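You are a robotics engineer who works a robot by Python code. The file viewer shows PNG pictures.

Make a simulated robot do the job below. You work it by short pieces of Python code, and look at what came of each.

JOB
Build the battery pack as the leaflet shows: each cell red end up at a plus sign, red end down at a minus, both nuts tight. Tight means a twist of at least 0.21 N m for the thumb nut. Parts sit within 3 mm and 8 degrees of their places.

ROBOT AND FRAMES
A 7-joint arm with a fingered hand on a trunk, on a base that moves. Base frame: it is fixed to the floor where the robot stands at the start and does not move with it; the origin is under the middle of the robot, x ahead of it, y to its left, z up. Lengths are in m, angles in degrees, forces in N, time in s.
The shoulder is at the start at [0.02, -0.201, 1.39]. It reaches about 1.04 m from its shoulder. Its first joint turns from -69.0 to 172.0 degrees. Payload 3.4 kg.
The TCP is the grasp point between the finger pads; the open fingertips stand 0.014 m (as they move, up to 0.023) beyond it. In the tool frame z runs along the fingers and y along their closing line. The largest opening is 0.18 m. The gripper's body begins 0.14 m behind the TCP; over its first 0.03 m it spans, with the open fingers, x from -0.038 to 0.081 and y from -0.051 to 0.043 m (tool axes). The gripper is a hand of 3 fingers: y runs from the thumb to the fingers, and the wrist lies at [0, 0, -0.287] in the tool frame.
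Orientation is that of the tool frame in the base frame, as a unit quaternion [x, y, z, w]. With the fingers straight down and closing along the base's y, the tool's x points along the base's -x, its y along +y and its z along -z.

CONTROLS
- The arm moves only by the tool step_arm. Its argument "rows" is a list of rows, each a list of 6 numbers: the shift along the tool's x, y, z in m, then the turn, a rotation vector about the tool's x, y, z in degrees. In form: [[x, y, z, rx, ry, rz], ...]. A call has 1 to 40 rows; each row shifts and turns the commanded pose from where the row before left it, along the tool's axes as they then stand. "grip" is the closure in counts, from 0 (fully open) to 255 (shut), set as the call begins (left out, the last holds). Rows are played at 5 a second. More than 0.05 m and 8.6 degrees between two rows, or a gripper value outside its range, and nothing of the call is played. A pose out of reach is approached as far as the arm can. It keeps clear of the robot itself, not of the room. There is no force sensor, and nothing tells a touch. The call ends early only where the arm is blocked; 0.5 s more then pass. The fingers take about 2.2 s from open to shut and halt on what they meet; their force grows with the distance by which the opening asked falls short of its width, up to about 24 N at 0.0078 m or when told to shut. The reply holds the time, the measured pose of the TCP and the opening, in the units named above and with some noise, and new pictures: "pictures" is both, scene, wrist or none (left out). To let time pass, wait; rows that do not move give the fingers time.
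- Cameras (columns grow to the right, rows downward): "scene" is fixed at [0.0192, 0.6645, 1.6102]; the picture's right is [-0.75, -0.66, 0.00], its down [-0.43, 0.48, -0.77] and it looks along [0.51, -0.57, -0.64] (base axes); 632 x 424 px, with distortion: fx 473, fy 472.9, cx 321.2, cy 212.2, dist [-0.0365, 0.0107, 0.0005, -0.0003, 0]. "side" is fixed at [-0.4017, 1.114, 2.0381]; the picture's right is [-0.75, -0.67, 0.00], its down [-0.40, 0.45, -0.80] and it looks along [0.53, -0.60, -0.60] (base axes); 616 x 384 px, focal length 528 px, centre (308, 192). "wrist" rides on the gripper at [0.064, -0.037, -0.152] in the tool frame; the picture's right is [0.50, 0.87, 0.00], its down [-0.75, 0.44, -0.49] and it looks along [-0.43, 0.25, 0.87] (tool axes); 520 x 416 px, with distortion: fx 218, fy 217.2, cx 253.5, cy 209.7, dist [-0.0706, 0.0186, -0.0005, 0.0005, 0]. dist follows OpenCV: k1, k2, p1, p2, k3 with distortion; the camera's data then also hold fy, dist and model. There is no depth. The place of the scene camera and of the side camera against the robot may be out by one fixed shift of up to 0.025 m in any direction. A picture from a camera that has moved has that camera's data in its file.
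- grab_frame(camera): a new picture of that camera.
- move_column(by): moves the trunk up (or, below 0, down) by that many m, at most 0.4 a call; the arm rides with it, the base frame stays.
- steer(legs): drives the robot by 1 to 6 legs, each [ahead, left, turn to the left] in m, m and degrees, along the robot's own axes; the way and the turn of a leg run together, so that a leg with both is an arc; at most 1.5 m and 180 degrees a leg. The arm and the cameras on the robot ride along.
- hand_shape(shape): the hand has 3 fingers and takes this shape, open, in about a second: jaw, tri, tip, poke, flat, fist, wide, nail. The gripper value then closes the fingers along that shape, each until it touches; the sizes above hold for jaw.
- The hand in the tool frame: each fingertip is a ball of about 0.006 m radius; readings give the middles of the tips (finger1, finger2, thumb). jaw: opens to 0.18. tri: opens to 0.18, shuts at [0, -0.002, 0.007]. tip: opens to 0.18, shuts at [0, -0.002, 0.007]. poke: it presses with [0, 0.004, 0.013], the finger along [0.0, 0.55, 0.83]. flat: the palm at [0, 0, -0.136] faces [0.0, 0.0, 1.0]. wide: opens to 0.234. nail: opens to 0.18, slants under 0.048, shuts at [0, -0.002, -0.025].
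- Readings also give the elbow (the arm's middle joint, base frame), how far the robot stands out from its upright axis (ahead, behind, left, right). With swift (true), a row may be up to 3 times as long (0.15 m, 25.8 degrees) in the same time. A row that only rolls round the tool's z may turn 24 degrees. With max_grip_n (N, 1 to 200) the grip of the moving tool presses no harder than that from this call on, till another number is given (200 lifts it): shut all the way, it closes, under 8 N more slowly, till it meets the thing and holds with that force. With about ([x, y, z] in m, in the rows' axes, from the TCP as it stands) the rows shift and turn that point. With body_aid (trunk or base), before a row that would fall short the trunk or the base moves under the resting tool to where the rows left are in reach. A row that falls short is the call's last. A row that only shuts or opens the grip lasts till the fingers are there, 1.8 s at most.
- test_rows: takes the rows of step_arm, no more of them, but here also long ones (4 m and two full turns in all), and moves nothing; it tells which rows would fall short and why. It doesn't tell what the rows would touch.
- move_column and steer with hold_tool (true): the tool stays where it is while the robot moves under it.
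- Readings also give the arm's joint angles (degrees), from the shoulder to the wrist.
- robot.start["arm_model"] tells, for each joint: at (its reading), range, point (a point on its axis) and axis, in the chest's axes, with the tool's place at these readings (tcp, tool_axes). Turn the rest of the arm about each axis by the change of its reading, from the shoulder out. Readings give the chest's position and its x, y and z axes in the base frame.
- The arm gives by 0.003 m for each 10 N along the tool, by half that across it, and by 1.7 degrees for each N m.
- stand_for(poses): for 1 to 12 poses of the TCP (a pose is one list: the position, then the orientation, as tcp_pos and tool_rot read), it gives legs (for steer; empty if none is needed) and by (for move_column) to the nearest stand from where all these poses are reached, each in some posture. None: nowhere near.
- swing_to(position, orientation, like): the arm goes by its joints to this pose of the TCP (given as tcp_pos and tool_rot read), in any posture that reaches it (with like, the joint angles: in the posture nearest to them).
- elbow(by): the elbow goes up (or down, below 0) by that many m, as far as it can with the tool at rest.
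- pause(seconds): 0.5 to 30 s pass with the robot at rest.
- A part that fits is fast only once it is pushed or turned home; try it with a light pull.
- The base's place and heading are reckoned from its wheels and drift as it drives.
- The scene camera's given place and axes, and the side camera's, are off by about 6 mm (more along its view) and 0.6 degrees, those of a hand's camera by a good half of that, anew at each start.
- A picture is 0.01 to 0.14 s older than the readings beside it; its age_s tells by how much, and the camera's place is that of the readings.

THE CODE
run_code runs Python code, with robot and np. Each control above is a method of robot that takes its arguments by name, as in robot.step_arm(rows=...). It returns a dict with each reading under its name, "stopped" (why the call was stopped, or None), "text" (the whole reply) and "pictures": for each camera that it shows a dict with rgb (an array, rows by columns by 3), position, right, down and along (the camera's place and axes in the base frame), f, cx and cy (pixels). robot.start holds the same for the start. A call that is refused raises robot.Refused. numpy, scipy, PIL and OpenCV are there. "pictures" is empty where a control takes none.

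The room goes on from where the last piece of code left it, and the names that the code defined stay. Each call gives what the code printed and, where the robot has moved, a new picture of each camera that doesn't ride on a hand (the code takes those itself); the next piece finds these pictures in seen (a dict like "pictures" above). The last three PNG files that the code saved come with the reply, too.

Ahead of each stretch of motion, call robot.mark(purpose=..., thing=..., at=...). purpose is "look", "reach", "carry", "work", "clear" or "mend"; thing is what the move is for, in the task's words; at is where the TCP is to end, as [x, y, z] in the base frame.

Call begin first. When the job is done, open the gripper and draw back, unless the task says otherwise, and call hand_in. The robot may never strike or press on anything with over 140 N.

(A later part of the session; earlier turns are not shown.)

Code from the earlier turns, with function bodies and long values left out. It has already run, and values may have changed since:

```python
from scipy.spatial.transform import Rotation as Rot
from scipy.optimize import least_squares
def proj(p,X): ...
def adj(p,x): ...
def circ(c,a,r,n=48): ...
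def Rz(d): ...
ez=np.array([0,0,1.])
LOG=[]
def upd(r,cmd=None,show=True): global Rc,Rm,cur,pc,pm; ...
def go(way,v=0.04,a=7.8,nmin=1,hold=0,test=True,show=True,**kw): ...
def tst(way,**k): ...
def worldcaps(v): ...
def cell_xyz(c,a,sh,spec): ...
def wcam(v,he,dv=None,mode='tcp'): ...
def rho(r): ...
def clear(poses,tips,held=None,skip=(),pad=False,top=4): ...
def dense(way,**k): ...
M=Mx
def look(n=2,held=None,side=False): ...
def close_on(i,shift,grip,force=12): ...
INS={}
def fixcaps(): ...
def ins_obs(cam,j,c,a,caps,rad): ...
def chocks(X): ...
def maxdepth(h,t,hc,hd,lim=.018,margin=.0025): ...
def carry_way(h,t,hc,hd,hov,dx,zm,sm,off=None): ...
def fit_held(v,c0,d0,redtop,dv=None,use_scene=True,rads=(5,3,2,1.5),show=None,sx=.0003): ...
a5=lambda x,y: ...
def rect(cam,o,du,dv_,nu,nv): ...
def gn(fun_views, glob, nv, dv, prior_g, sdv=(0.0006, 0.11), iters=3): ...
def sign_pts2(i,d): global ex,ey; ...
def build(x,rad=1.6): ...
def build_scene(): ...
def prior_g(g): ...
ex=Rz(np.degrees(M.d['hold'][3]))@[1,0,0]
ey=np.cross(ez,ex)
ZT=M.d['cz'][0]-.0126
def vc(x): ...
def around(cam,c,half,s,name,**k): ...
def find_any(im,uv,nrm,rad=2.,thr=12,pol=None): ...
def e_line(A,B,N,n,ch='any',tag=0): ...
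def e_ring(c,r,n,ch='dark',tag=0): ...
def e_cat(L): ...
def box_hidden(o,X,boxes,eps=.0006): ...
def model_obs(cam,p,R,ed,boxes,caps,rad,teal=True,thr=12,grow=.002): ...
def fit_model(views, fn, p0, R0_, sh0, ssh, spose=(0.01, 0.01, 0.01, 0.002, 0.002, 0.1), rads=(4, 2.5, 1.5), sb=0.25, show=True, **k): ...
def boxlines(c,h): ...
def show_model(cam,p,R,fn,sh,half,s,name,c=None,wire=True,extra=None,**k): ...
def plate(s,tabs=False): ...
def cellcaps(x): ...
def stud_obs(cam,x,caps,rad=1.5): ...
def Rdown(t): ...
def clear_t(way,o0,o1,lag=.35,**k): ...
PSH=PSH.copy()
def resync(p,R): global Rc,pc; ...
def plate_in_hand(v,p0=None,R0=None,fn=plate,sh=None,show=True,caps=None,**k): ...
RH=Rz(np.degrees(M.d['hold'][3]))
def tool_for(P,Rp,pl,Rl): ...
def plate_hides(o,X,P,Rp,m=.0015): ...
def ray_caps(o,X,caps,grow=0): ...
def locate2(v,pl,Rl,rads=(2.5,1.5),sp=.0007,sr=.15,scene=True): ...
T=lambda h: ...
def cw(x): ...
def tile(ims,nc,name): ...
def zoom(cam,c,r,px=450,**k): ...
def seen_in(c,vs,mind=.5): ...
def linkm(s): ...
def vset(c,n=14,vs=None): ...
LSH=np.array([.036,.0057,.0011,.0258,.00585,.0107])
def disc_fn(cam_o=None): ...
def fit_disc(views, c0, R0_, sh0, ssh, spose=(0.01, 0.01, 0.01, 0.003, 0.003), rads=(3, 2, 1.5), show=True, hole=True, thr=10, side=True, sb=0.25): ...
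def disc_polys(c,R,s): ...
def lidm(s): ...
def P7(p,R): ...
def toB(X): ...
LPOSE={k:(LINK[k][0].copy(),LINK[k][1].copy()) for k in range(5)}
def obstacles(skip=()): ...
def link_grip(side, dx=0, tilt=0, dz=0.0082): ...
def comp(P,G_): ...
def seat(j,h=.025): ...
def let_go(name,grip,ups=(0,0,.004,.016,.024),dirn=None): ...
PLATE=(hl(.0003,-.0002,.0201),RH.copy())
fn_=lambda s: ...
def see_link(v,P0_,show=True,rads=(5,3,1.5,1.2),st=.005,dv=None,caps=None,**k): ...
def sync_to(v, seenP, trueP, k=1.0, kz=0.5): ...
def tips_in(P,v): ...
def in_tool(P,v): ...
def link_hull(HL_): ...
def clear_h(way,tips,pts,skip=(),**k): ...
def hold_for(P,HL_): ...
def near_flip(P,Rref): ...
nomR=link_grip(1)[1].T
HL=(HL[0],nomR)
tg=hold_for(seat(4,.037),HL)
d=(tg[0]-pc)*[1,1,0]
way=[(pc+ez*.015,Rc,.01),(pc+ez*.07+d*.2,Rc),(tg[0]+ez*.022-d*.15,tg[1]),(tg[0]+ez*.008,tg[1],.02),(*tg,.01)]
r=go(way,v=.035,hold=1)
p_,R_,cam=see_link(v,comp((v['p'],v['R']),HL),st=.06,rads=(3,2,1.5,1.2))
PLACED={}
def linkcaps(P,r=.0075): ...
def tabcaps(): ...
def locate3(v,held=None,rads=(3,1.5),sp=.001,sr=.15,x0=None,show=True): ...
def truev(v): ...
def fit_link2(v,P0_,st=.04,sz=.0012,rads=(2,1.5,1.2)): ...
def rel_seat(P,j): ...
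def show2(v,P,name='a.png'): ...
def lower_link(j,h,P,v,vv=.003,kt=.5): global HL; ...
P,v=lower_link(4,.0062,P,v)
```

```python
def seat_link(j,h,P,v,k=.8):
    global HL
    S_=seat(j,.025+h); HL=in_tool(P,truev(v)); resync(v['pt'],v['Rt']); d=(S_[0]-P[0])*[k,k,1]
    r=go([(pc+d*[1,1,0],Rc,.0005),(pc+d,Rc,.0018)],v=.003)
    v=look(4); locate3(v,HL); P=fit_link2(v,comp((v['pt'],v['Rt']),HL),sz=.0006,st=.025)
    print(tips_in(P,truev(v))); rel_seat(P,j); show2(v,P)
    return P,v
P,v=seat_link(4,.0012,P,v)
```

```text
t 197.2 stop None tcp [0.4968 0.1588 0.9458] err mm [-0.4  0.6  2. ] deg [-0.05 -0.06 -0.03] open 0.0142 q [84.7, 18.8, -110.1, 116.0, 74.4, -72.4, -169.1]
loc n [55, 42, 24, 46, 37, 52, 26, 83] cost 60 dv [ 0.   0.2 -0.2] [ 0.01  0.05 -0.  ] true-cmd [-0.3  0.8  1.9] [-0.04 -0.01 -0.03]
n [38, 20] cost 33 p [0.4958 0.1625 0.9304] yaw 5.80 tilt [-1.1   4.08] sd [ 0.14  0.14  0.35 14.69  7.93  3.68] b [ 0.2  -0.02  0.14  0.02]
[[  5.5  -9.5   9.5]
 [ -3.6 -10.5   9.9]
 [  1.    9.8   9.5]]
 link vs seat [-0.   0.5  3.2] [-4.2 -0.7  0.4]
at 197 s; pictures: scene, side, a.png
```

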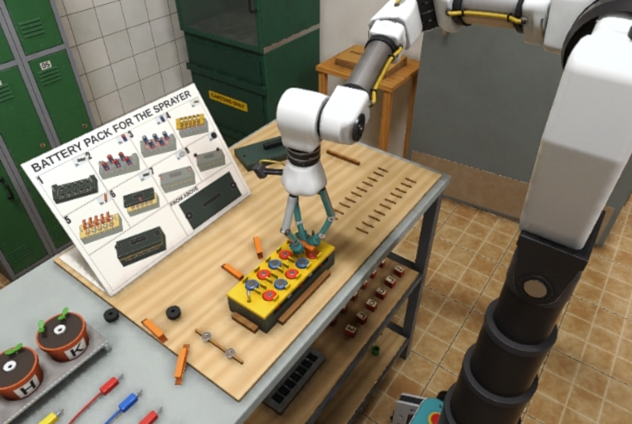

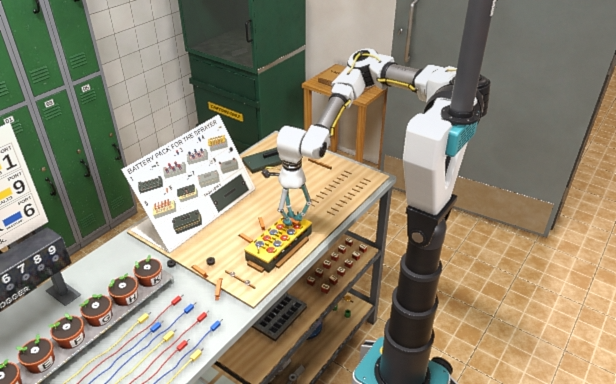

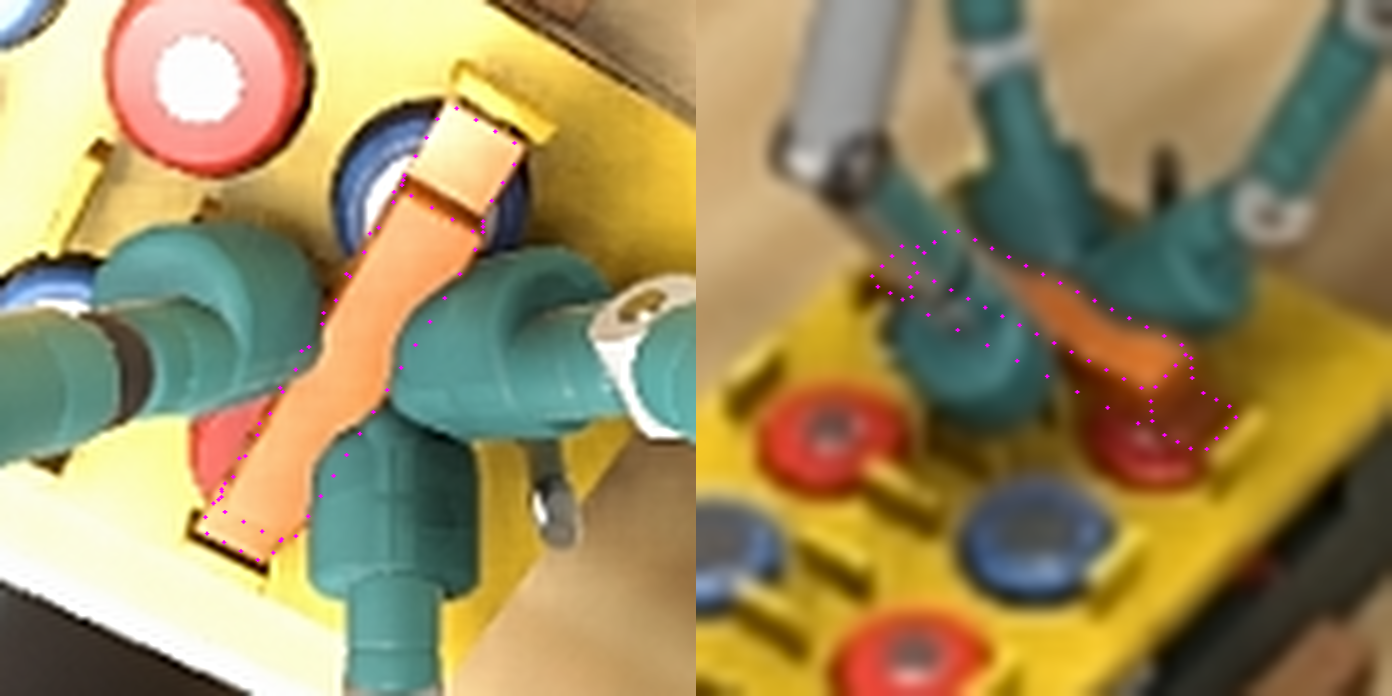

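```python
r=go([(pc-ez*.0017,Rc)],v=.003)
v=look(2); locate3(v,HL); P=fit_link2(v,comp((v['pt'],v['Rt']),HL),sz=.0006,st=.025); print(tips_in(P,truev(v))); rel_seat(P,4)
r=let_go('copper link',208,ups=(0,.001,.004,.009,.010))
v=look(4); print(r['fingertips'])
PLACED[4]=seat(4); locate3(v); P=fit_link2(v,seat(4),sz=.002,st=.03); rel_seat(P,4); show2(v,P)
```

```text
t 198.1 stop None tcp [0.4981 0.1595 0.9446] err mm [0.9 1.3 2.5] deg [-0.05 -0.17 -0.03] open 0.0146 q [84.6, 18.7, -110.1, 115.7, 74.4, -72.4, -169.3]
loc n [55, 42, 22, 46, 37, 52, 23, 85] cost 60 dv [-0.7 -0.4  0.5] [-0.    0.06  0.  ] true-cmd [0.3 0.9 3.1] [-0.05 -0.11 -0.03]
n [39, 20] cost 26 p [0.4961 0.162  0.9297] yaw 5.66 tilt [-0.74  5.73] sd [ 0.14  0.13  0.35 13.72  7.89  3.3 ] b [0.22 0.   0.13 0.01]
[[  4.9  -9.8   9.2]
 [ -3.3 -10.3   9.8]
 [  1.2  10.1  10.1]]
 link vs seat [ 0.3 -0.   2.5] [-5.8 -0.2  0.3]
t 200.4 stop None tcp [0.4953 0.159  0.9634] err mm [-1.9  0.8 -2.7] deg [-0.05 -0.06 -0.03] open 0.0341 q [86.3, 19.3, -108.6, 117.4, 76.4, -73.7, -168.9]
[[0.0196, 0.0118, 0.007], [-0.0193, 0.0117, 0.0072], [-0.0004, -0.0228, 0.0071]]
loc n [55, 42, 24, 46, 37, 52, 19, 87] cost 64 dv [1.4 0.  1.5] [ 0.02  0.03 -0.02] true-cmd [-0.5  0.8 -1.1] [-0.04 -0.02 -0.04]
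n [70, 36] cost 56 p [0.4957 0.1618 0.9274] yaw 4.12 tilt [0.17 3.16] sd [ 0.14  0.14  0.34 12.47  8.8   3.37] b [ 0.16  0.   -0.02  0.08]
 link vs seat [-0.2 -0.2  0.2] [-3.1  0.4 -1.2]
at 200 s; pictures: scene, side, a.png
```

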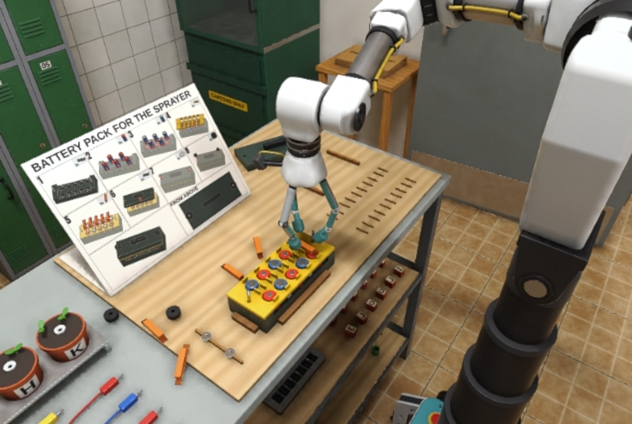

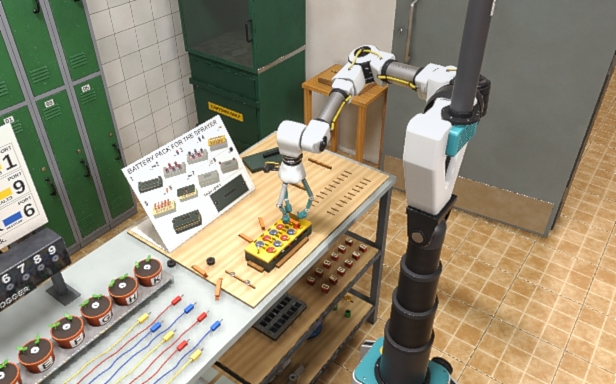

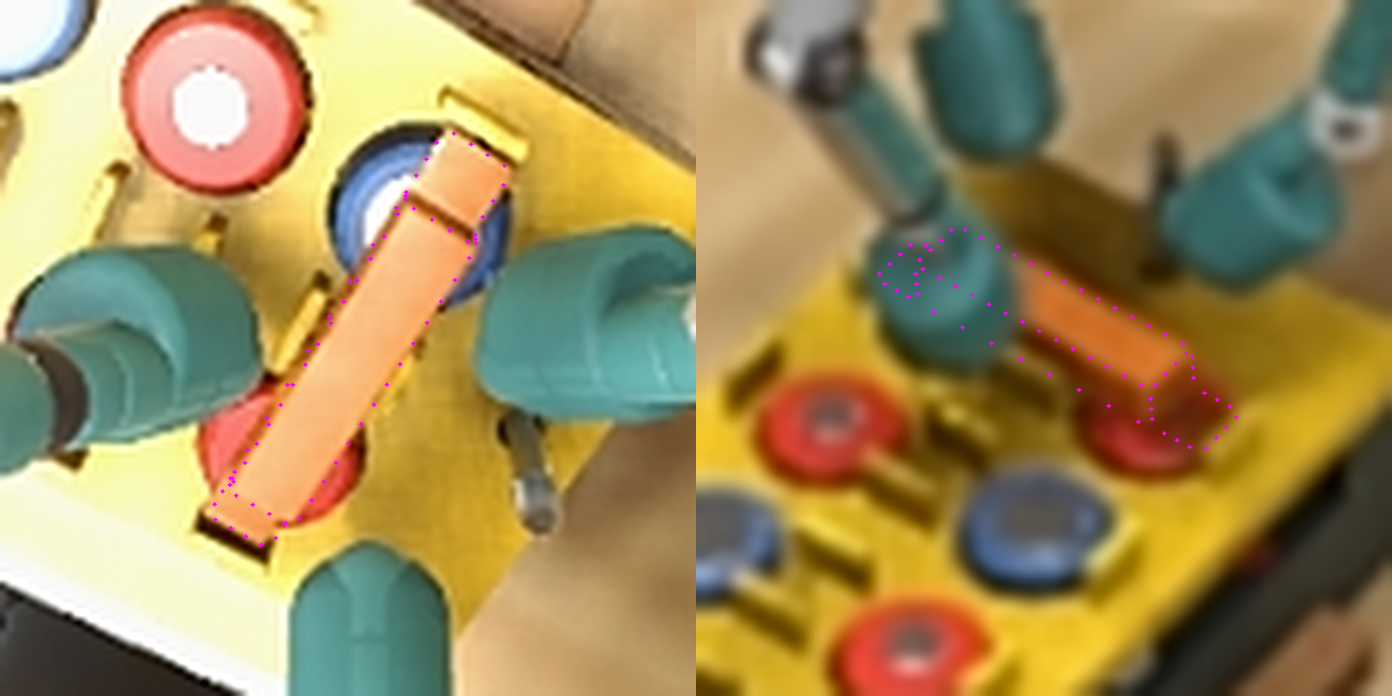

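```python
def placed(j,P): PLACED[j]=P; LPOSE[10+j]=P
placed(4,(P[0]*[1,1,0]+ez*seat(4)[0][2],Rz(4.1)))
def fetch_link(k,side,way_fn,gr=205,**gk):
    global v,P,HL
    g_=comp(LPOSE[k],link_grip(side,**gk)); up=LPOSE[k][1][:,2]
    way=way_fn(g_)+[(g_[0]+up*.025,g_[1],.025)]
    c=clear_t(way,cur['opening'],.18*(1-gr/255)); print(c); assert c[0][1][0]>3
    robot.mark(purpose='reach',thing='copper link',at=[float(x) for x in g_[0]])
    go(way,grip=gr)
    v=look(3); p_,R_,cam=see_link(v,LPOSE[k]); sync_to(v,(p_,R_),LPOSE[k]); assert np.linalg.norm(p_-LPOSE[k][0])<.005
    go([(g_[0]+up*.010,g_[1]),g_],v=.009)
    v=look(3); p_,R_,cam=see_link(v,LPOSE[k]); P=(p_,R_); t=tips_in(P,v); print(t,'tcp-board',(pm[2]-ZT)*1e3)
    show_model(cam,p_,R_,linkm,LSH,70,6,'c.png')
    return t
resync(v['pt'],v['Rt'])
t=fetch_link(1,1,lambda g_:[(pc+ez*.015+(g_[0]-pc)*[.2,.2,0],Rc),(g_[0]+ez*.075-(g_[0]-pc)*[.15,.15,0],g_[1])],dz=.0084)
```

```text
[('link14', (15.4, -1)), ('stud-1', (15.7, 0)), ('holder', (15.7, 26)), ('link1', (18.5, 26))]
t 202.8 stop None tcp [0.6096 0.1845 0.9159] err mm [-0.7 -0.5  3.1] deg [0.14 0.08 0.09] open 0.0359 q [80.8, 11.5, -106.2, 90.0, 80.4, -72.1, -149.1]
n [70] cost 37 p [0.6121 0.1878 0.8717] yaw -33.62 tilt [-0.15 -0.16] sd [0.25 0.08 0.69 4.68 4.67 3.17] b [-0.11  0.4   0.    0.  ]
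t 203.9 stop None tcp [0.6101 0.1834 0.8861] err mm [-0.2 -1.6 -1.7] deg [0.14 0.08 0.09] open 0.0363 q [78.2, 10.8, -107.3, 87.3, 78.6, -70.3, -150.0]
n [62] cost 36 p [0.6123 0.188  0.8727] yaw -33.39 tilt [-0.05 -0.25] sd [0.31 0.08 0.8  4.65 4.58 2.77] b [0.28 0.29 0.   0.  ]
[[ 20.6 -17.3   5.8]
 [-21.5 -16.6   6.5]
 [  0.4  18.9   6.6]] tcp-board 13.690821378658512
at 204 s; pictures: scene, side, c.png
```

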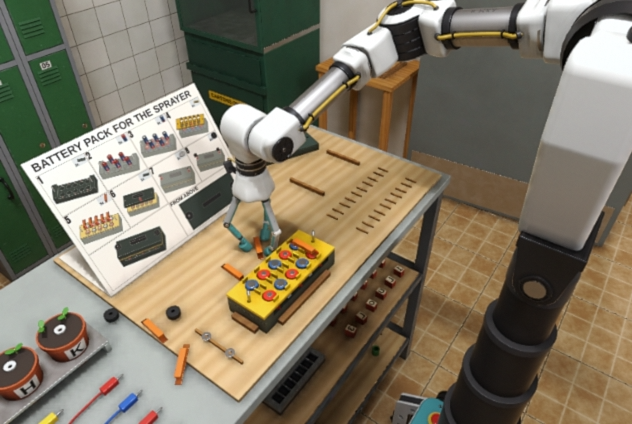

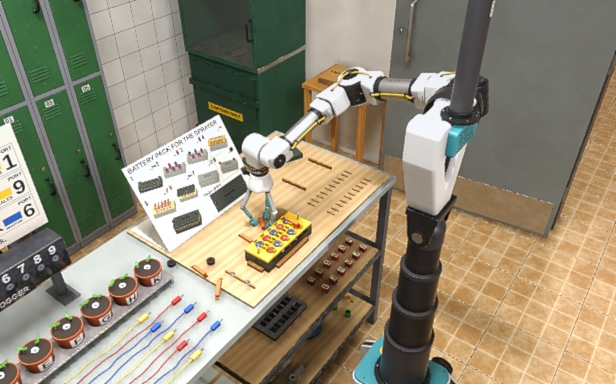

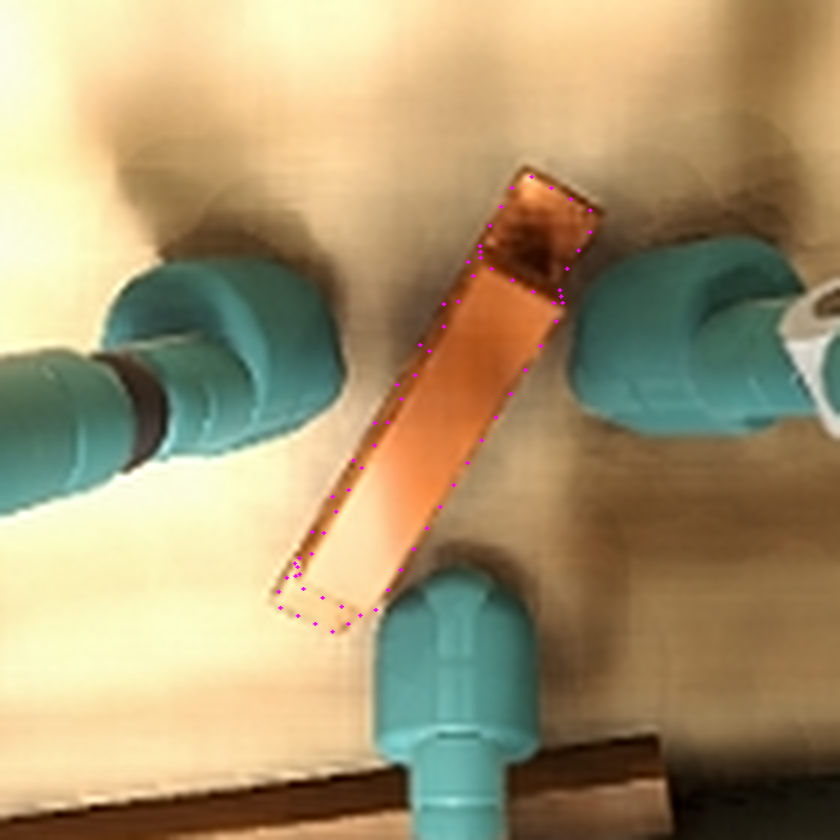

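```python
def grip_link(k,t,side,zt_=7.5):
    global v,P,HL
    yy=(t[2,1]+2*t[:2,1].mean())/3*1e-3      # hand axis in link's y
    sh=P[1]@np.array([0,np.clip(-.004*side-yy,-.002,.002)*.8,np.clip((zt_-t[:,2].mean())*1e-3,-.002,.002)])
    close_on(None,sh,238,12)
    v=look(3); Pn=see_link(v,P,st=.02,rads=(3,2,1.5))[:2]
    HL=in_tool(Pn,v); HL=(np.r_[HL[0][:2],.0150],HL[1]); print('in tool',np.round(in_tool(Pn,v)[0]*1e3,1),np.round(np.degrees(Rot.from_matrix(HL[1]@link_grip(side)[1]).as_rotvec()),1))
    HL=(np.array([HL[0][0]*.5,-.0037,.0150]),link_grip(side)[1].T); assert .011<cur['opening']<.02
    del LPOSE[k]
def carry_link(j,flip=False,up=None,mid=None):
    global v,P,HL
    S_=seat(j,.036); S_=(S_[0],S_[1]@Rz(180)) if flip else S_
    tg=hold_for(S_,HL); d=(tg[0]-pc)*[1,1,0]; up=ez if up is None else up
    way=[(pc+up*.015,Rc,.01),(pc*[1,1,0]+ez*.96+d*.12,Rc if mid is None else mid),(tg[0]+ez*.024-d*.2,tg[1]),(tg[0]+ez*.008,tg[1],.015),(*tg,.008)]
    c=clear_h(way,np.array(cur['fingertips']),link_hull(HL),v=.035); print(c)
    assert min([x[1] for x in c[0]+c[1] if x[2]>3]+[9])>3
    robot.mark(purpose='carry',thing='copper link',at=[float(x) for x in tg[0]-ez*.009])
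    r=go(way,v=.035,hold=1); print(r['fingertips'])
    v=look(4); locate3(v,HL,x0=DV0); P=fit_link2(v,comp((v['pt'],v['Rt']),HL)); print(tips_in(P,truev(v))); rel_seat(P,j); show2(v,P)
DV0=np.zeros(6)
grip_link(1,t,1)
carry_link(3)
```

```text
t 205.0 stop None tcp [0.6101 0.1847 0.885 ] err mm [-0.7 -0.9 -4. ] deg [0.14 0.08 0.09] open 0.0174 q [78.1, 10.6, -107.3, 87.1, 78.5, -70.2, -150.1]
tips [[0.0053, 0.0066, 0.0042], [-0.0055, 0.0071, 0.0043], [0.0, -0.0131, 0.0056]]
n [35] cost 19 p [0.6119 0.1877 0.8733] yaw -33.86 tilt [-0.95 -1.01] sd [ 0.4   0.12  0.91 12.42 12.5   3.65] b [-0.04  0.03  0.    0.  ]
in tool [-0.1 -3.5 11.7] [1.3 0.4 0.2]
([('board', np.float64(5.7), 0), ('tabs', np.float64(9.4), 35), ('cells', np.float64(16.6), 35)], [('board', 2.5, 0), ('tabs', 6.3, 35), ('cells', 11.6, 35)])
t 207.9 stop None tcp [0.4938 0.1931 0.9505] err mm [ 0.7  0.9 -2.7] deg [-0.24  0.22 -0.06] open 0.0165 q [84.7, 13.4, -108.4, 111.7, 77.6, -74.3, -168.4]
[[0.0031, 0.0059, 0.0042], [-0.0047, 0.0055, 0.0036], [0.001, -0.0148, 0.006]]
loc n [56, 30, 58, 37, 37, 92] cost 61 dv [-0.8 -0.5  0.5] [-0.23 -0.04  0.07] true-cmd [-0.1  0.4 -2.2] [-0.47  0.18  0.01]
n [42, 25] cost 38 p [0.4922 0.1968 0.9383] yaw 4.09 tilt [-0.54  4.49] sd [ 0.15  0.13  0.35 14.2   8.2   3.18] b [ 0.11 -0.07  0.17  0.02]
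[[  3.7 -10.7   7.7]
 [ -4.1 -10.5   8.4]
 [  1.2  10.    7.4]]
 link vs seat [-0.4  1.  11.1] [-4.5 -0.2 -1.2]
at 208 s; pictures: scene, side, a.png
```

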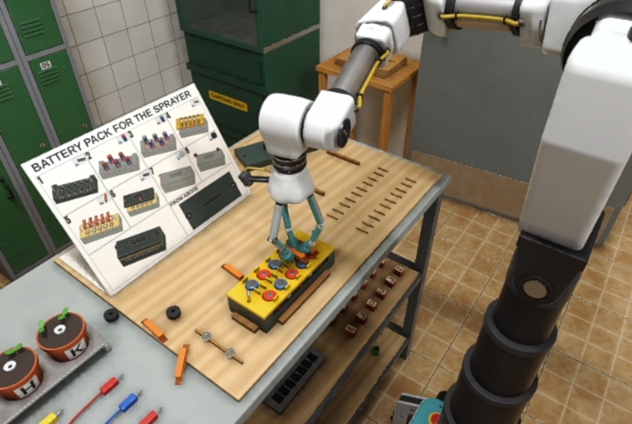

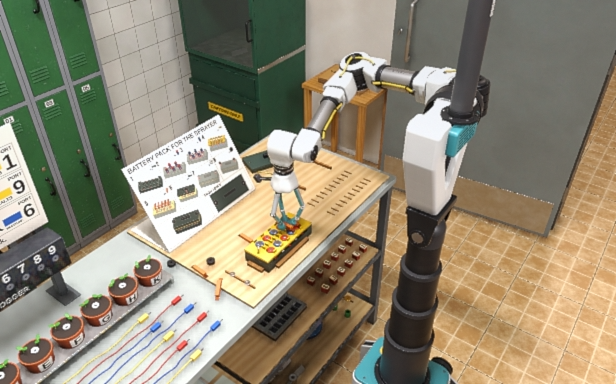

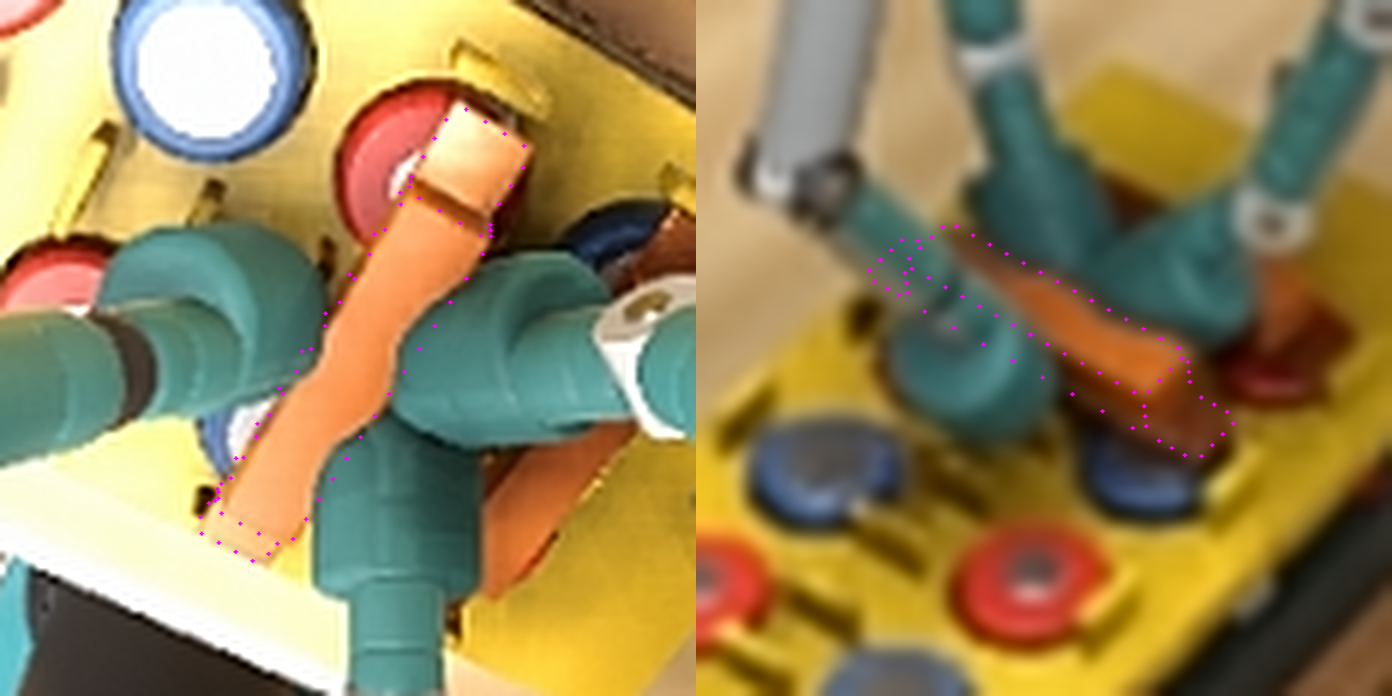

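```python
def lower_link(j,h,P,v,vv=.003,k=.75):
    global HL
    S_=near_flip(seat(j,.025+h),P[1]); rv=Rot.from_matrix(S_[1]@P[1].T).as_rotvec(); rv=rv[2]*ez*.8+.5*S_[1][:,1]*(rv@S_[1][:,1])
    HL=in_tool(P,truev(v)); resync(v['pt'],v['Rt'])
    tg=hold_for((P[0]+(S_[0]-P[0])*[k,k,1],Rot.from_rotvec(rv).as_matrix()@P[1]),HL); d=tg[0]-pc
    r=go([(pc+d*[1,1,.45],tg[1]),tg],v=vv)
    v=look(4); locate3(v,HL,x0=DV0); P=fit_link2(v,comp((v['pt'],v['Rt']),HL),sz=.0006,st=.025)
    print(tips_in(P,truev(v))); rel_seat(P,j); show2(v,P)
    return P,v
P,v=lower_link(3,.0064,P,v)
```

```text
t 208.7 stop None tcp [0.4921 0.1923 0.9456] err mm [-1.4  0.4 -0.7] deg [0.24 0.08 0.09] open 0.0158 q [84.4, 13.3, -108.8, 111.3, 77.3, -73.8, -169.6]
loc n [56, 30, 58, 37, 37, 93] cost 62 dv [ 1.5 -0.1  0.2] [-0.23 -0.1  -0.06] true-cmd [ 0.1  0.2 -0.5] [ 0.01 -0.03  0.02]
n [41, 23] cost 38 p [0.493  0.1962 0.9327] yaw 6.01 tilt [-1.95  4.98] sd [ 0.16  0.13  0.35 13.18  7.67  3.04] b [ 0.07 -0.03  0.34 -0.03]
[[  3.5 -10.8   7.9]
 [ -4.3 -11.2   7.2]
 [  1.2  10.    7.9]]
 link vs seat [0.3 0.4 5.6] [-5.2 -1.5  0.6]
at 209 s; pictures: scene, side, a.png
```

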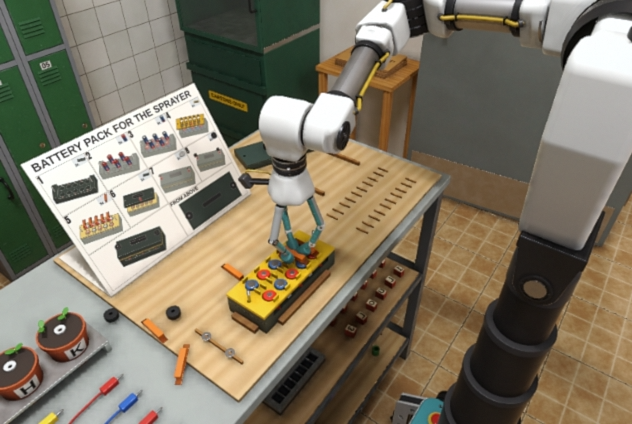

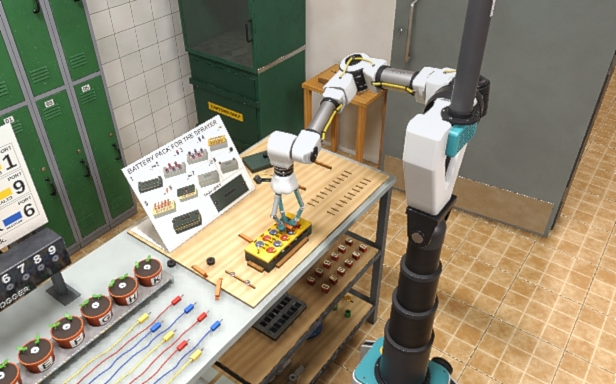

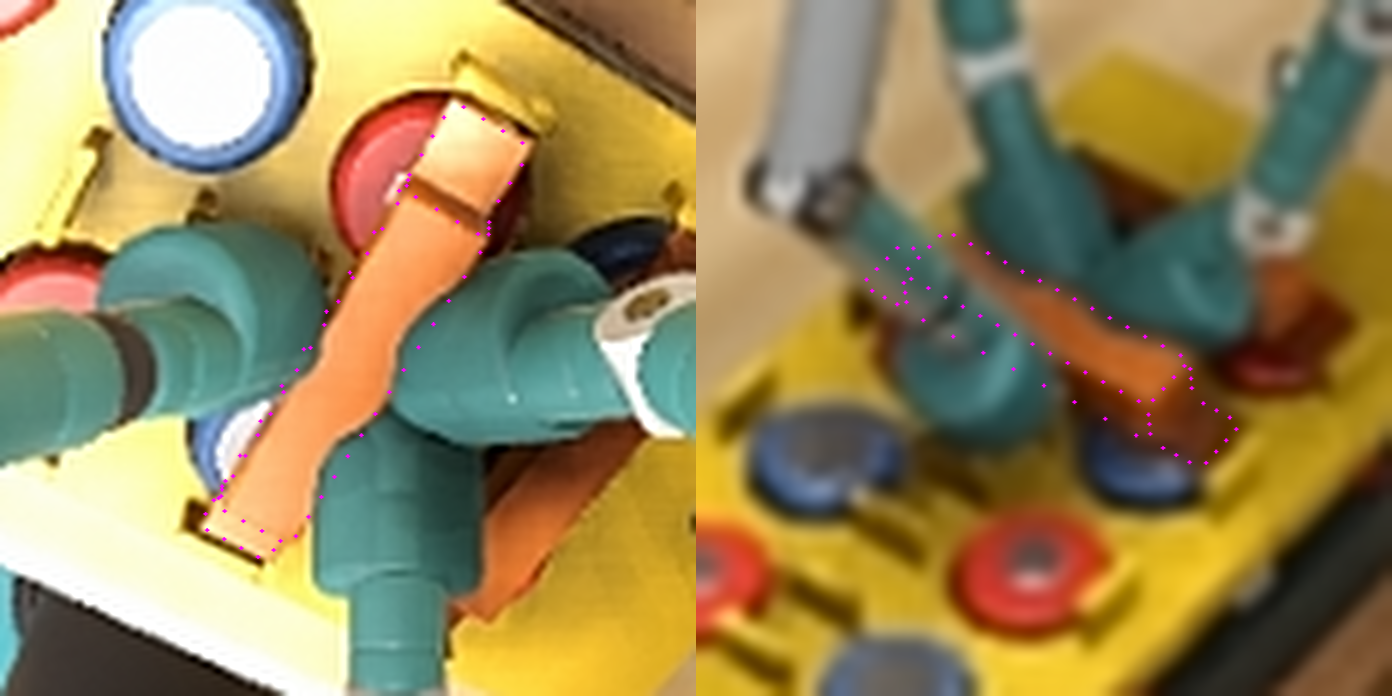

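```python
def finish_link(j,h=.0015,k=.7):
    global v,P
    P,v=seat_link(j,h,P,v,k=k)
    S_=seat(j); d=S_[1].T@(P[0]-S_[0])
    if d[2]>.0042 or abs(d[1])>.001 or abs(d[0])>.0015: print('NOT released'); return False
    drop_link(j); return True
def drop_link(j):
    global v,P
    r=let_go('copper link',208,ups=(-.0003,.001,.004,.009,.010))
    v=look(4); S_=near_flip(seat(j),P[1]); PLACED[j]=S_; locate3(v,x0=DV0); P=fit_link2(v,S_,sz=.002,st=.03); rel_seat(P,j); show2(v,P,'b.png')
    placed(j,(P[0]*[1,1,0]+ez*S_[0][2],Rz(np.degrees(np.arctan2(P[1][1,0],P[1][0,0]))))); resync(v['pt'],v['Rt'])
finish_link(3)
```

```text
t 209.6 stop None tcp [0.4936 0.1927 0.9455] err mm [0.2 0.8 3.7] deg [ 0.35 -0.01  0.06] open 0.0162 q [84.2, 13.4, -108.8, 111.3, 77.1, -73.7, -169.7]
loc n [56, 30, 58, 37, 40, 91] cost 61 dv [-0.1 -0.4 -0.1] [-0.21 -0.05 -0.07] true-cmd [0.1 0.4 3.6] [ 0.14 -0.05 -0.01]
n [40, 23] cost 40 p [0.4929 0.1957 0.9324] yaw 6.38 tilt [-1.07  6.6 ] sd [ 0.16  0.13  0.36 14.52  7.94  2.99] b [ 0.09  0.01  0.25 -0.05]
[[  5.8 -10.    8. ]
 [ -3.9  -9.9   6.4]
 [  0.4   8.4   7.9]]
 link vs seat [ 0.1 -0.1  5.2] [-6.7 -0.4  1. ]
NOT released
at 210 s; pictures: scene, side, a.png
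```

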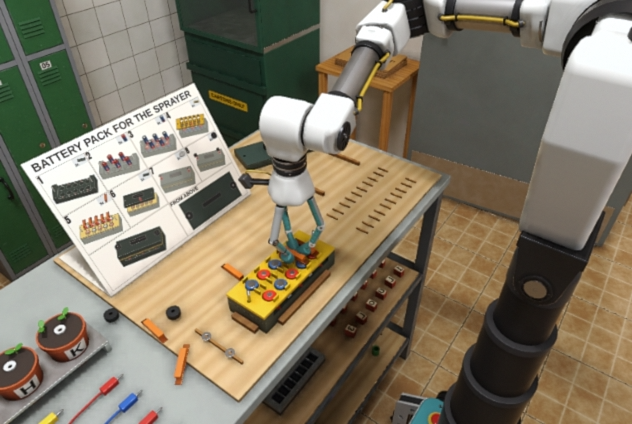

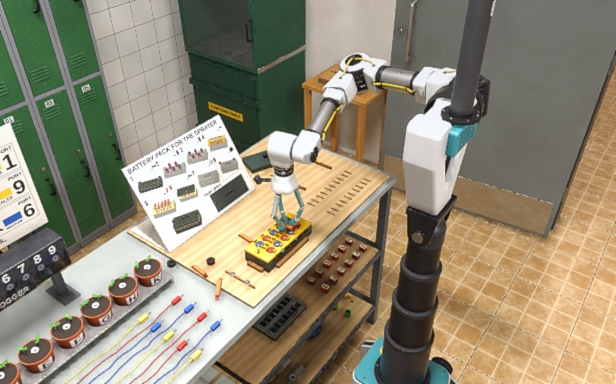

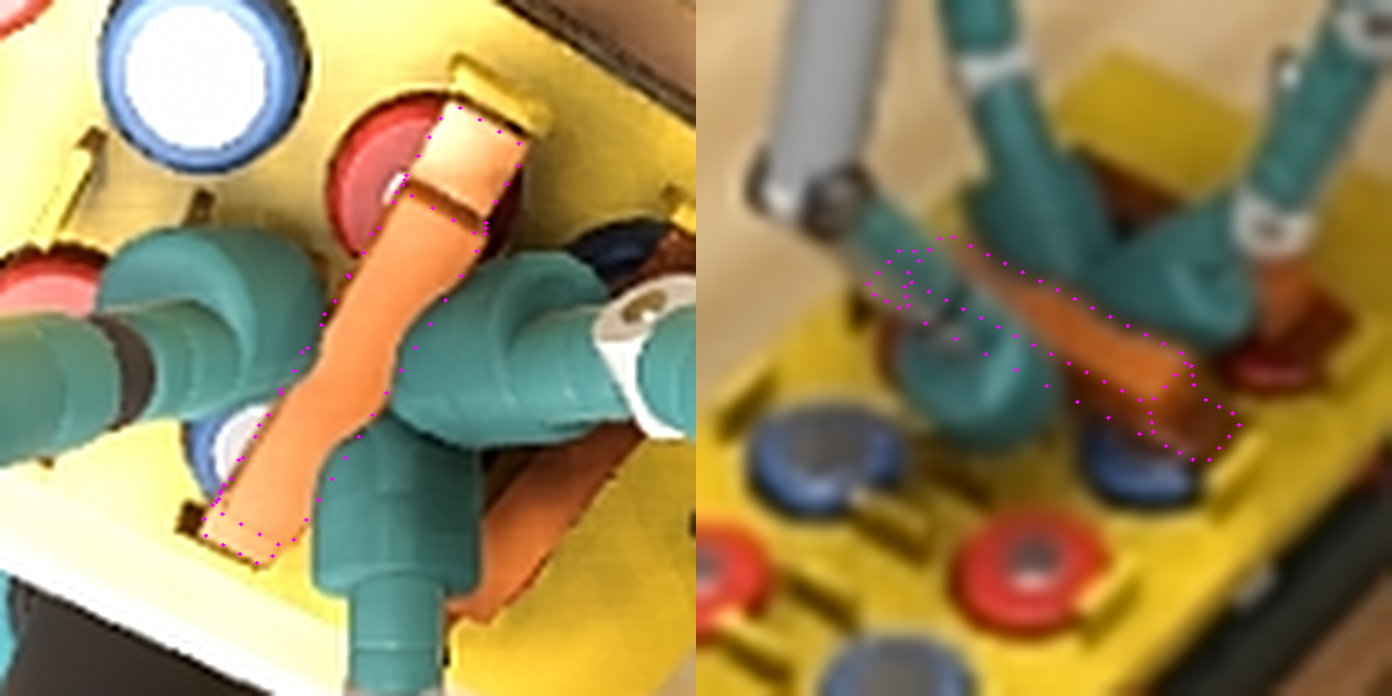

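```python
print([ (l['time'],l['tcp_pos'],l['fingertips']) for l in LOG[-3:]])
def tabpolys(j):
    out=[]
    for c,h in plate(PSH,True)[1][1:]:
        if abs(c[1]-(2-j)*.034)<.015:
            h=h+.0002
            for z in (1,-1): out.append(np.array([PLATE[0]+PLATE[1]@(c+h*[a,b,z]) for a,b in ((1,1),(1,-1),(-1,-1),(-1,1))]))
    return out
v=look(8); locate3(v,HL,x0=DV0); P=fit_link2(v,comp((v['pt'],v['Rt']),HL),sz=.0006,st=.025); rel_seat(P,3)
cam=vc(v)
tile([zoom(cam,P[0]+P[1]@[.022,0,0],.022,700,gamma=1.2),zoom(cam,P[0]+P[1]@[.022,0,0],.022,700,polys=tabpolys(3),gamma=1.2),zoom(cam,P[0]+P[1]@[-.028,0,0],.022,700,gamma=1.2),zoom(cam,P[0]+P[1]@[-.028,0,0],.022,700,polys=tabpolys(3),gamma=1.2)],2,'a.png')
sc_=adj(v['s'],M.d['sc']); tw=v['pt']+v['tips']@v['Rt'].T
tile([zoom(sc_,P[0],.05,700,gamma=.6),zoom(sc_,P[0],.05,700,gamma=.6,polys=tabpolys(3)+[circ(t_,sc_['along'],.006) for t_ in tw])],2,'b.png')
```

```text
[(207.9, [0.4938, 0.1931, 0.9505], [[0.0031, 0.0059, 0.0042], [-0.0047, 0.0055, 0.0036], [0.001, -0.0148, 0.006]]), (208.7, [0.4921, 0.1923, 0.9456], [[0.0031, 0.0059, 0.0042], [-0.0047, 0.0063, 0.0051], [0.001, -0.0148, 0.006]]), (209.6, [0.4936, 0.1927, 0.9455], [[0.0056, 0.0055, 0.0038], [-0.0041, 0.0056, 0.0055], [0.0002, -0.0128, 0.006]])]
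loc n [56, 30, 58, 37, 40, 91] cost 59 dv [-0.1 -0.4 -0.1] [-0.2  -0.05 -0.07] true-cmd [0.1 0.4 3.6] [ 0.15 -0.05 -0.01]
n [40, 23] cost 40 p [0.4929 0.1957 0.9324] yaw 6.38 tilt [-1.08  6.65] sd [ 0.16  0.13  0.36 14.5   7.94  2.98] b [ 0.09  0.    0.26 -0.05]
 link vs seat [ 0.1 -0.2  5.2] [-6.7 -0.4  1. ]
at 210 s; pictures: a.png, b.png
```

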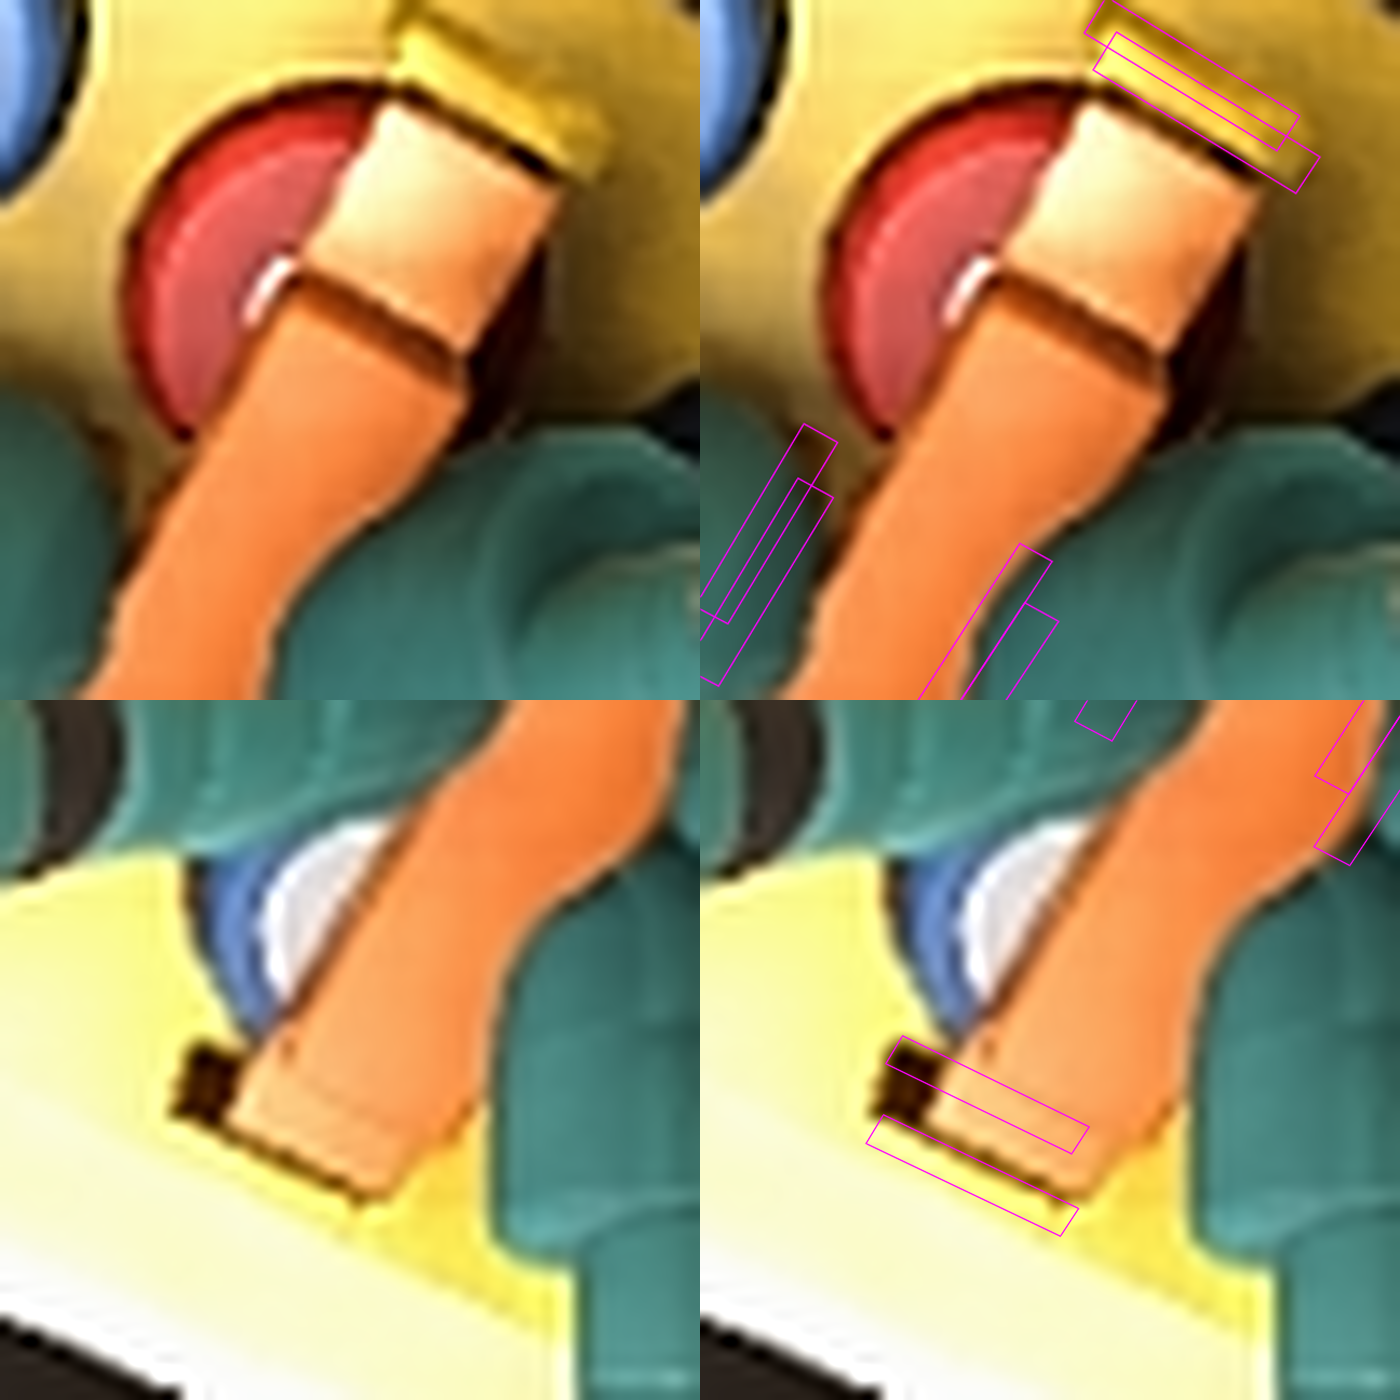

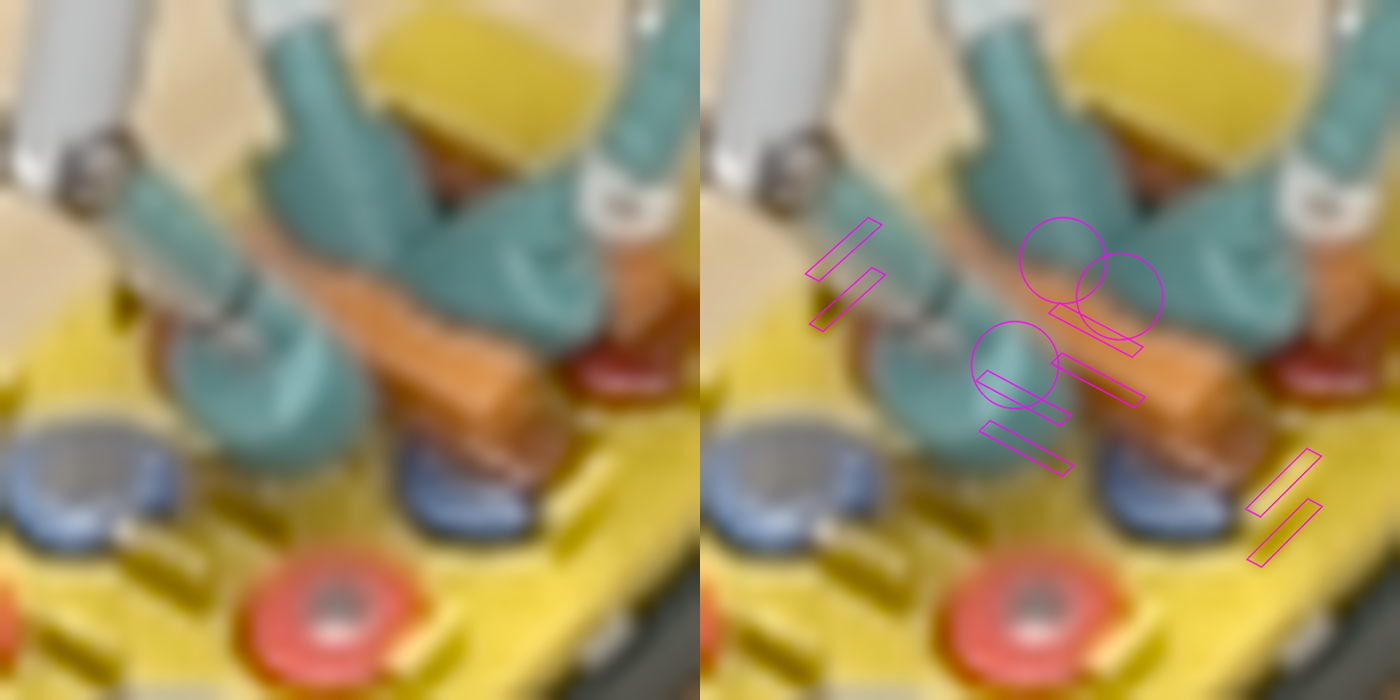

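```python
HL=in_tool(P,truev(v)); lag=v['pt']-v['pc']
Rn=Rot.from_rotvec(ex*np.radians(4)+ez*np.radians(-1.4)).as_matrix()
p_true=v['pt']; cL=P[0]
p_new=cL+ey*.0005+Rn@(p_true-cL); R_new=Rn@Rc
side_lag=lag*[1,1,0]
r=go([(p_new-side_lag-ez*.0002,R_new,.0015),(p_new-side_lag-ez*.0030,R_new,.0014)],v=.003,a=2.5)
v=look(6); locate3(v,HL,x0=DV0); P=fit_link2(v,comp((v['pt'],v['Rt']),HL),sz=.0006,st=.025); print(tips_in(P,truev(v))); rel_seat(P,3)
def show_ends(v,P,j,name='a.png'):
    cam=vc(v); Q=near_flip(P,RH); tile([zoom(cam,Q[0]+Q[1]@[.022,0,0],.024,700,polys=tabpolys(j),gamma=1.2),zoom(cam,Q[0]+Q[1]@[-.026,0,0],.024,700,polys=tabpolys(j),gamma=1.2)],2,name)
show_ends(v,P,3)
```

```text
t 210.7 stop None tcp [0.4934 0.191  0.9432] err mm [ 0.1 -0.5  1.1] deg [ 0.25 -0.05 -0.16] open 0.0166 q [83.3, 16.7, -108.3, 113.6, 74.6, -70.6, -168.7]
loc n [56, 44, 55, 37, 37, 94] cost 62 dv [0.4 0.3 1.6] [-0.11 -0.06  0.02] true-cmd [ 0.5 -0.2  2.8] [ 0.13 -0.11 -0.13]
n [37, 21] cost 30 p [0.4932 0.1956 0.932 ] yaw 4.62 tilt [-0.42  3.29] sd [ 0.15  0.12  0.35 14.85  8.05  3.04] b [ 0.1  -0.    0.33 -0.07]
[[  4.3 -10.8   8.4]
 [ -3.4 -10.5   8.1]
 [  0.4   8.4   8.1]]
 link vs seat [ 0.5 -0.4  4.9] [-3.3 -0.1 -0.7]
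at 211 s; pictures: scene, side, a.png
```

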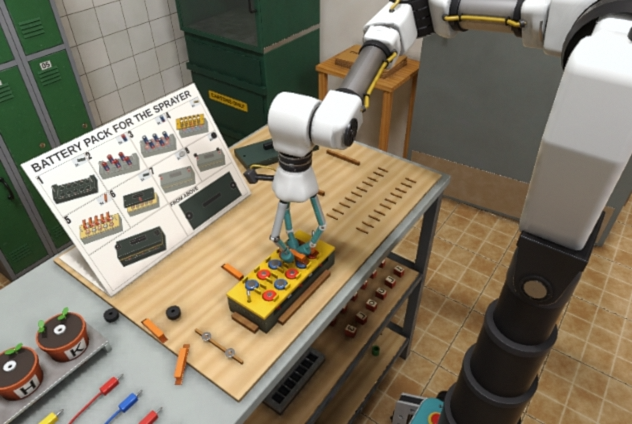

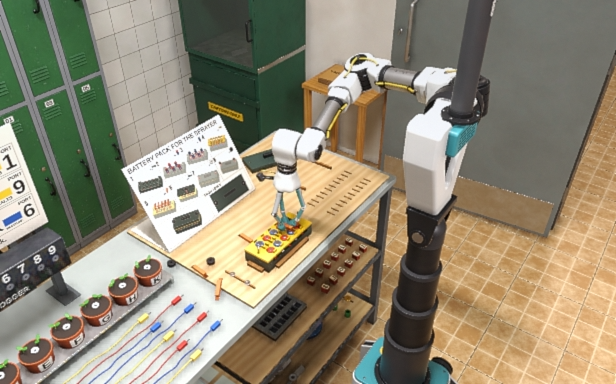

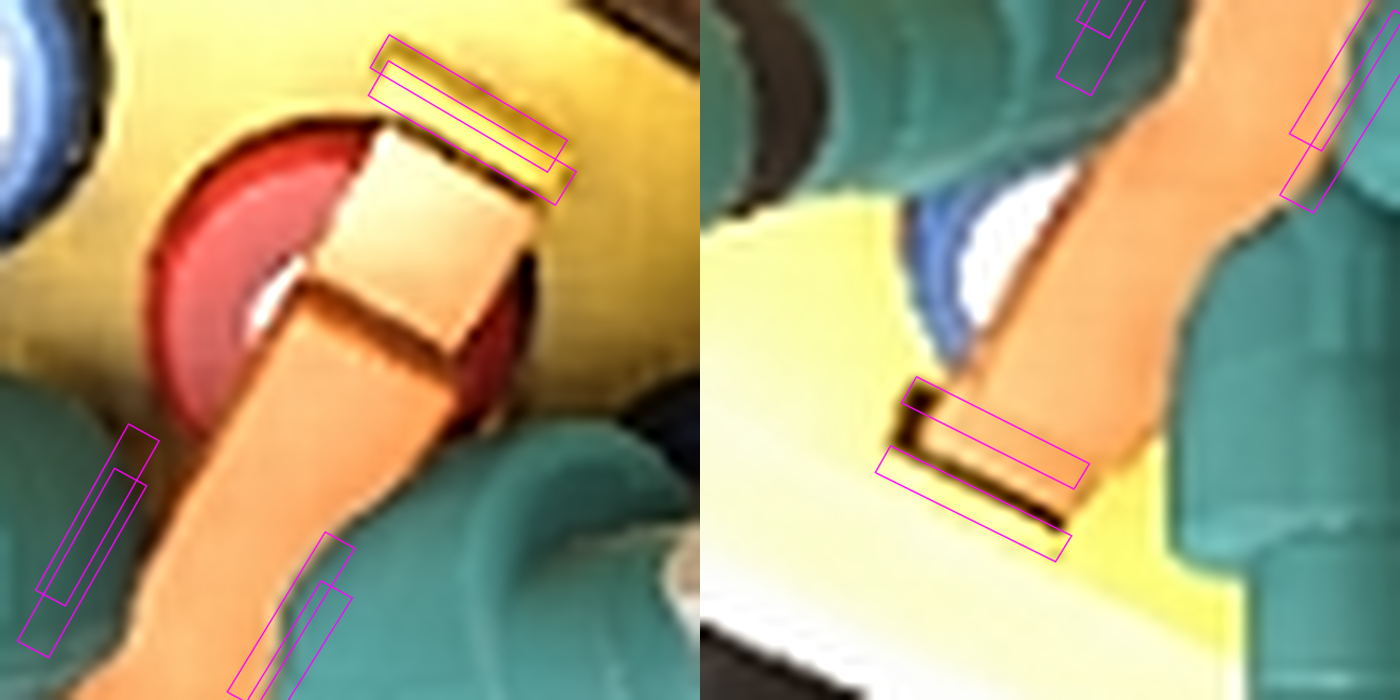

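```python
def drop_link(j,ups=(.001,.002,.005,.009,.009)):
    global v,P
    r=let_go('copper link',208,ups=ups)
    v=look(4); S_=near_flip(seat(j),P[1]); PLACED[j]=S_; locate3(v,x0=DV0); P=fit_link2(v,S_,sz=.002,st=.03); rel_seat(P,j); show2(v,P,'b.png')
    placed(j,(P[0]*[1,1,0]+ez*S_[0][2],Rz(np.degrees(np.arctan2(P[1][1,0],P[1][0,0]))))); resync(v['pt'],v['Rt'])
drop_link(3)
```

```text
t 212.3 stop None tcp [0.4925 0.1917 0.9687] err mm [-0.8  0.2  0.6] deg [ 0.48 -0.05  0.08] open 0.0333 q [85.1, 17.2, -106.6, 115.2, 76.9, -72.1, -168.6]
loc n [56, 40, 57, 37, 32, 8, 89] cost 60 dv [ 1.2 -0.4 -0.7] [-0.17 -0.01 -0.12] true-cmd [ 0.4 -0.1 -0.1] [ 0.31 -0.06 -0.04]
n [70, 38] cost 50 p [0.4932 0.1968 0.928 ] yaw 4.43 tilt [0.12 0.12] sd [ 0.13  0.1   0.32 11.14  8.56  2.62] b [ 0.06 -0.16 -0.07  0.09]
 link vs seat [0.5 0.9 0.8] [-0.1  0.1 -0.9]
at 212 s; pictures: scene, side, b.png
```

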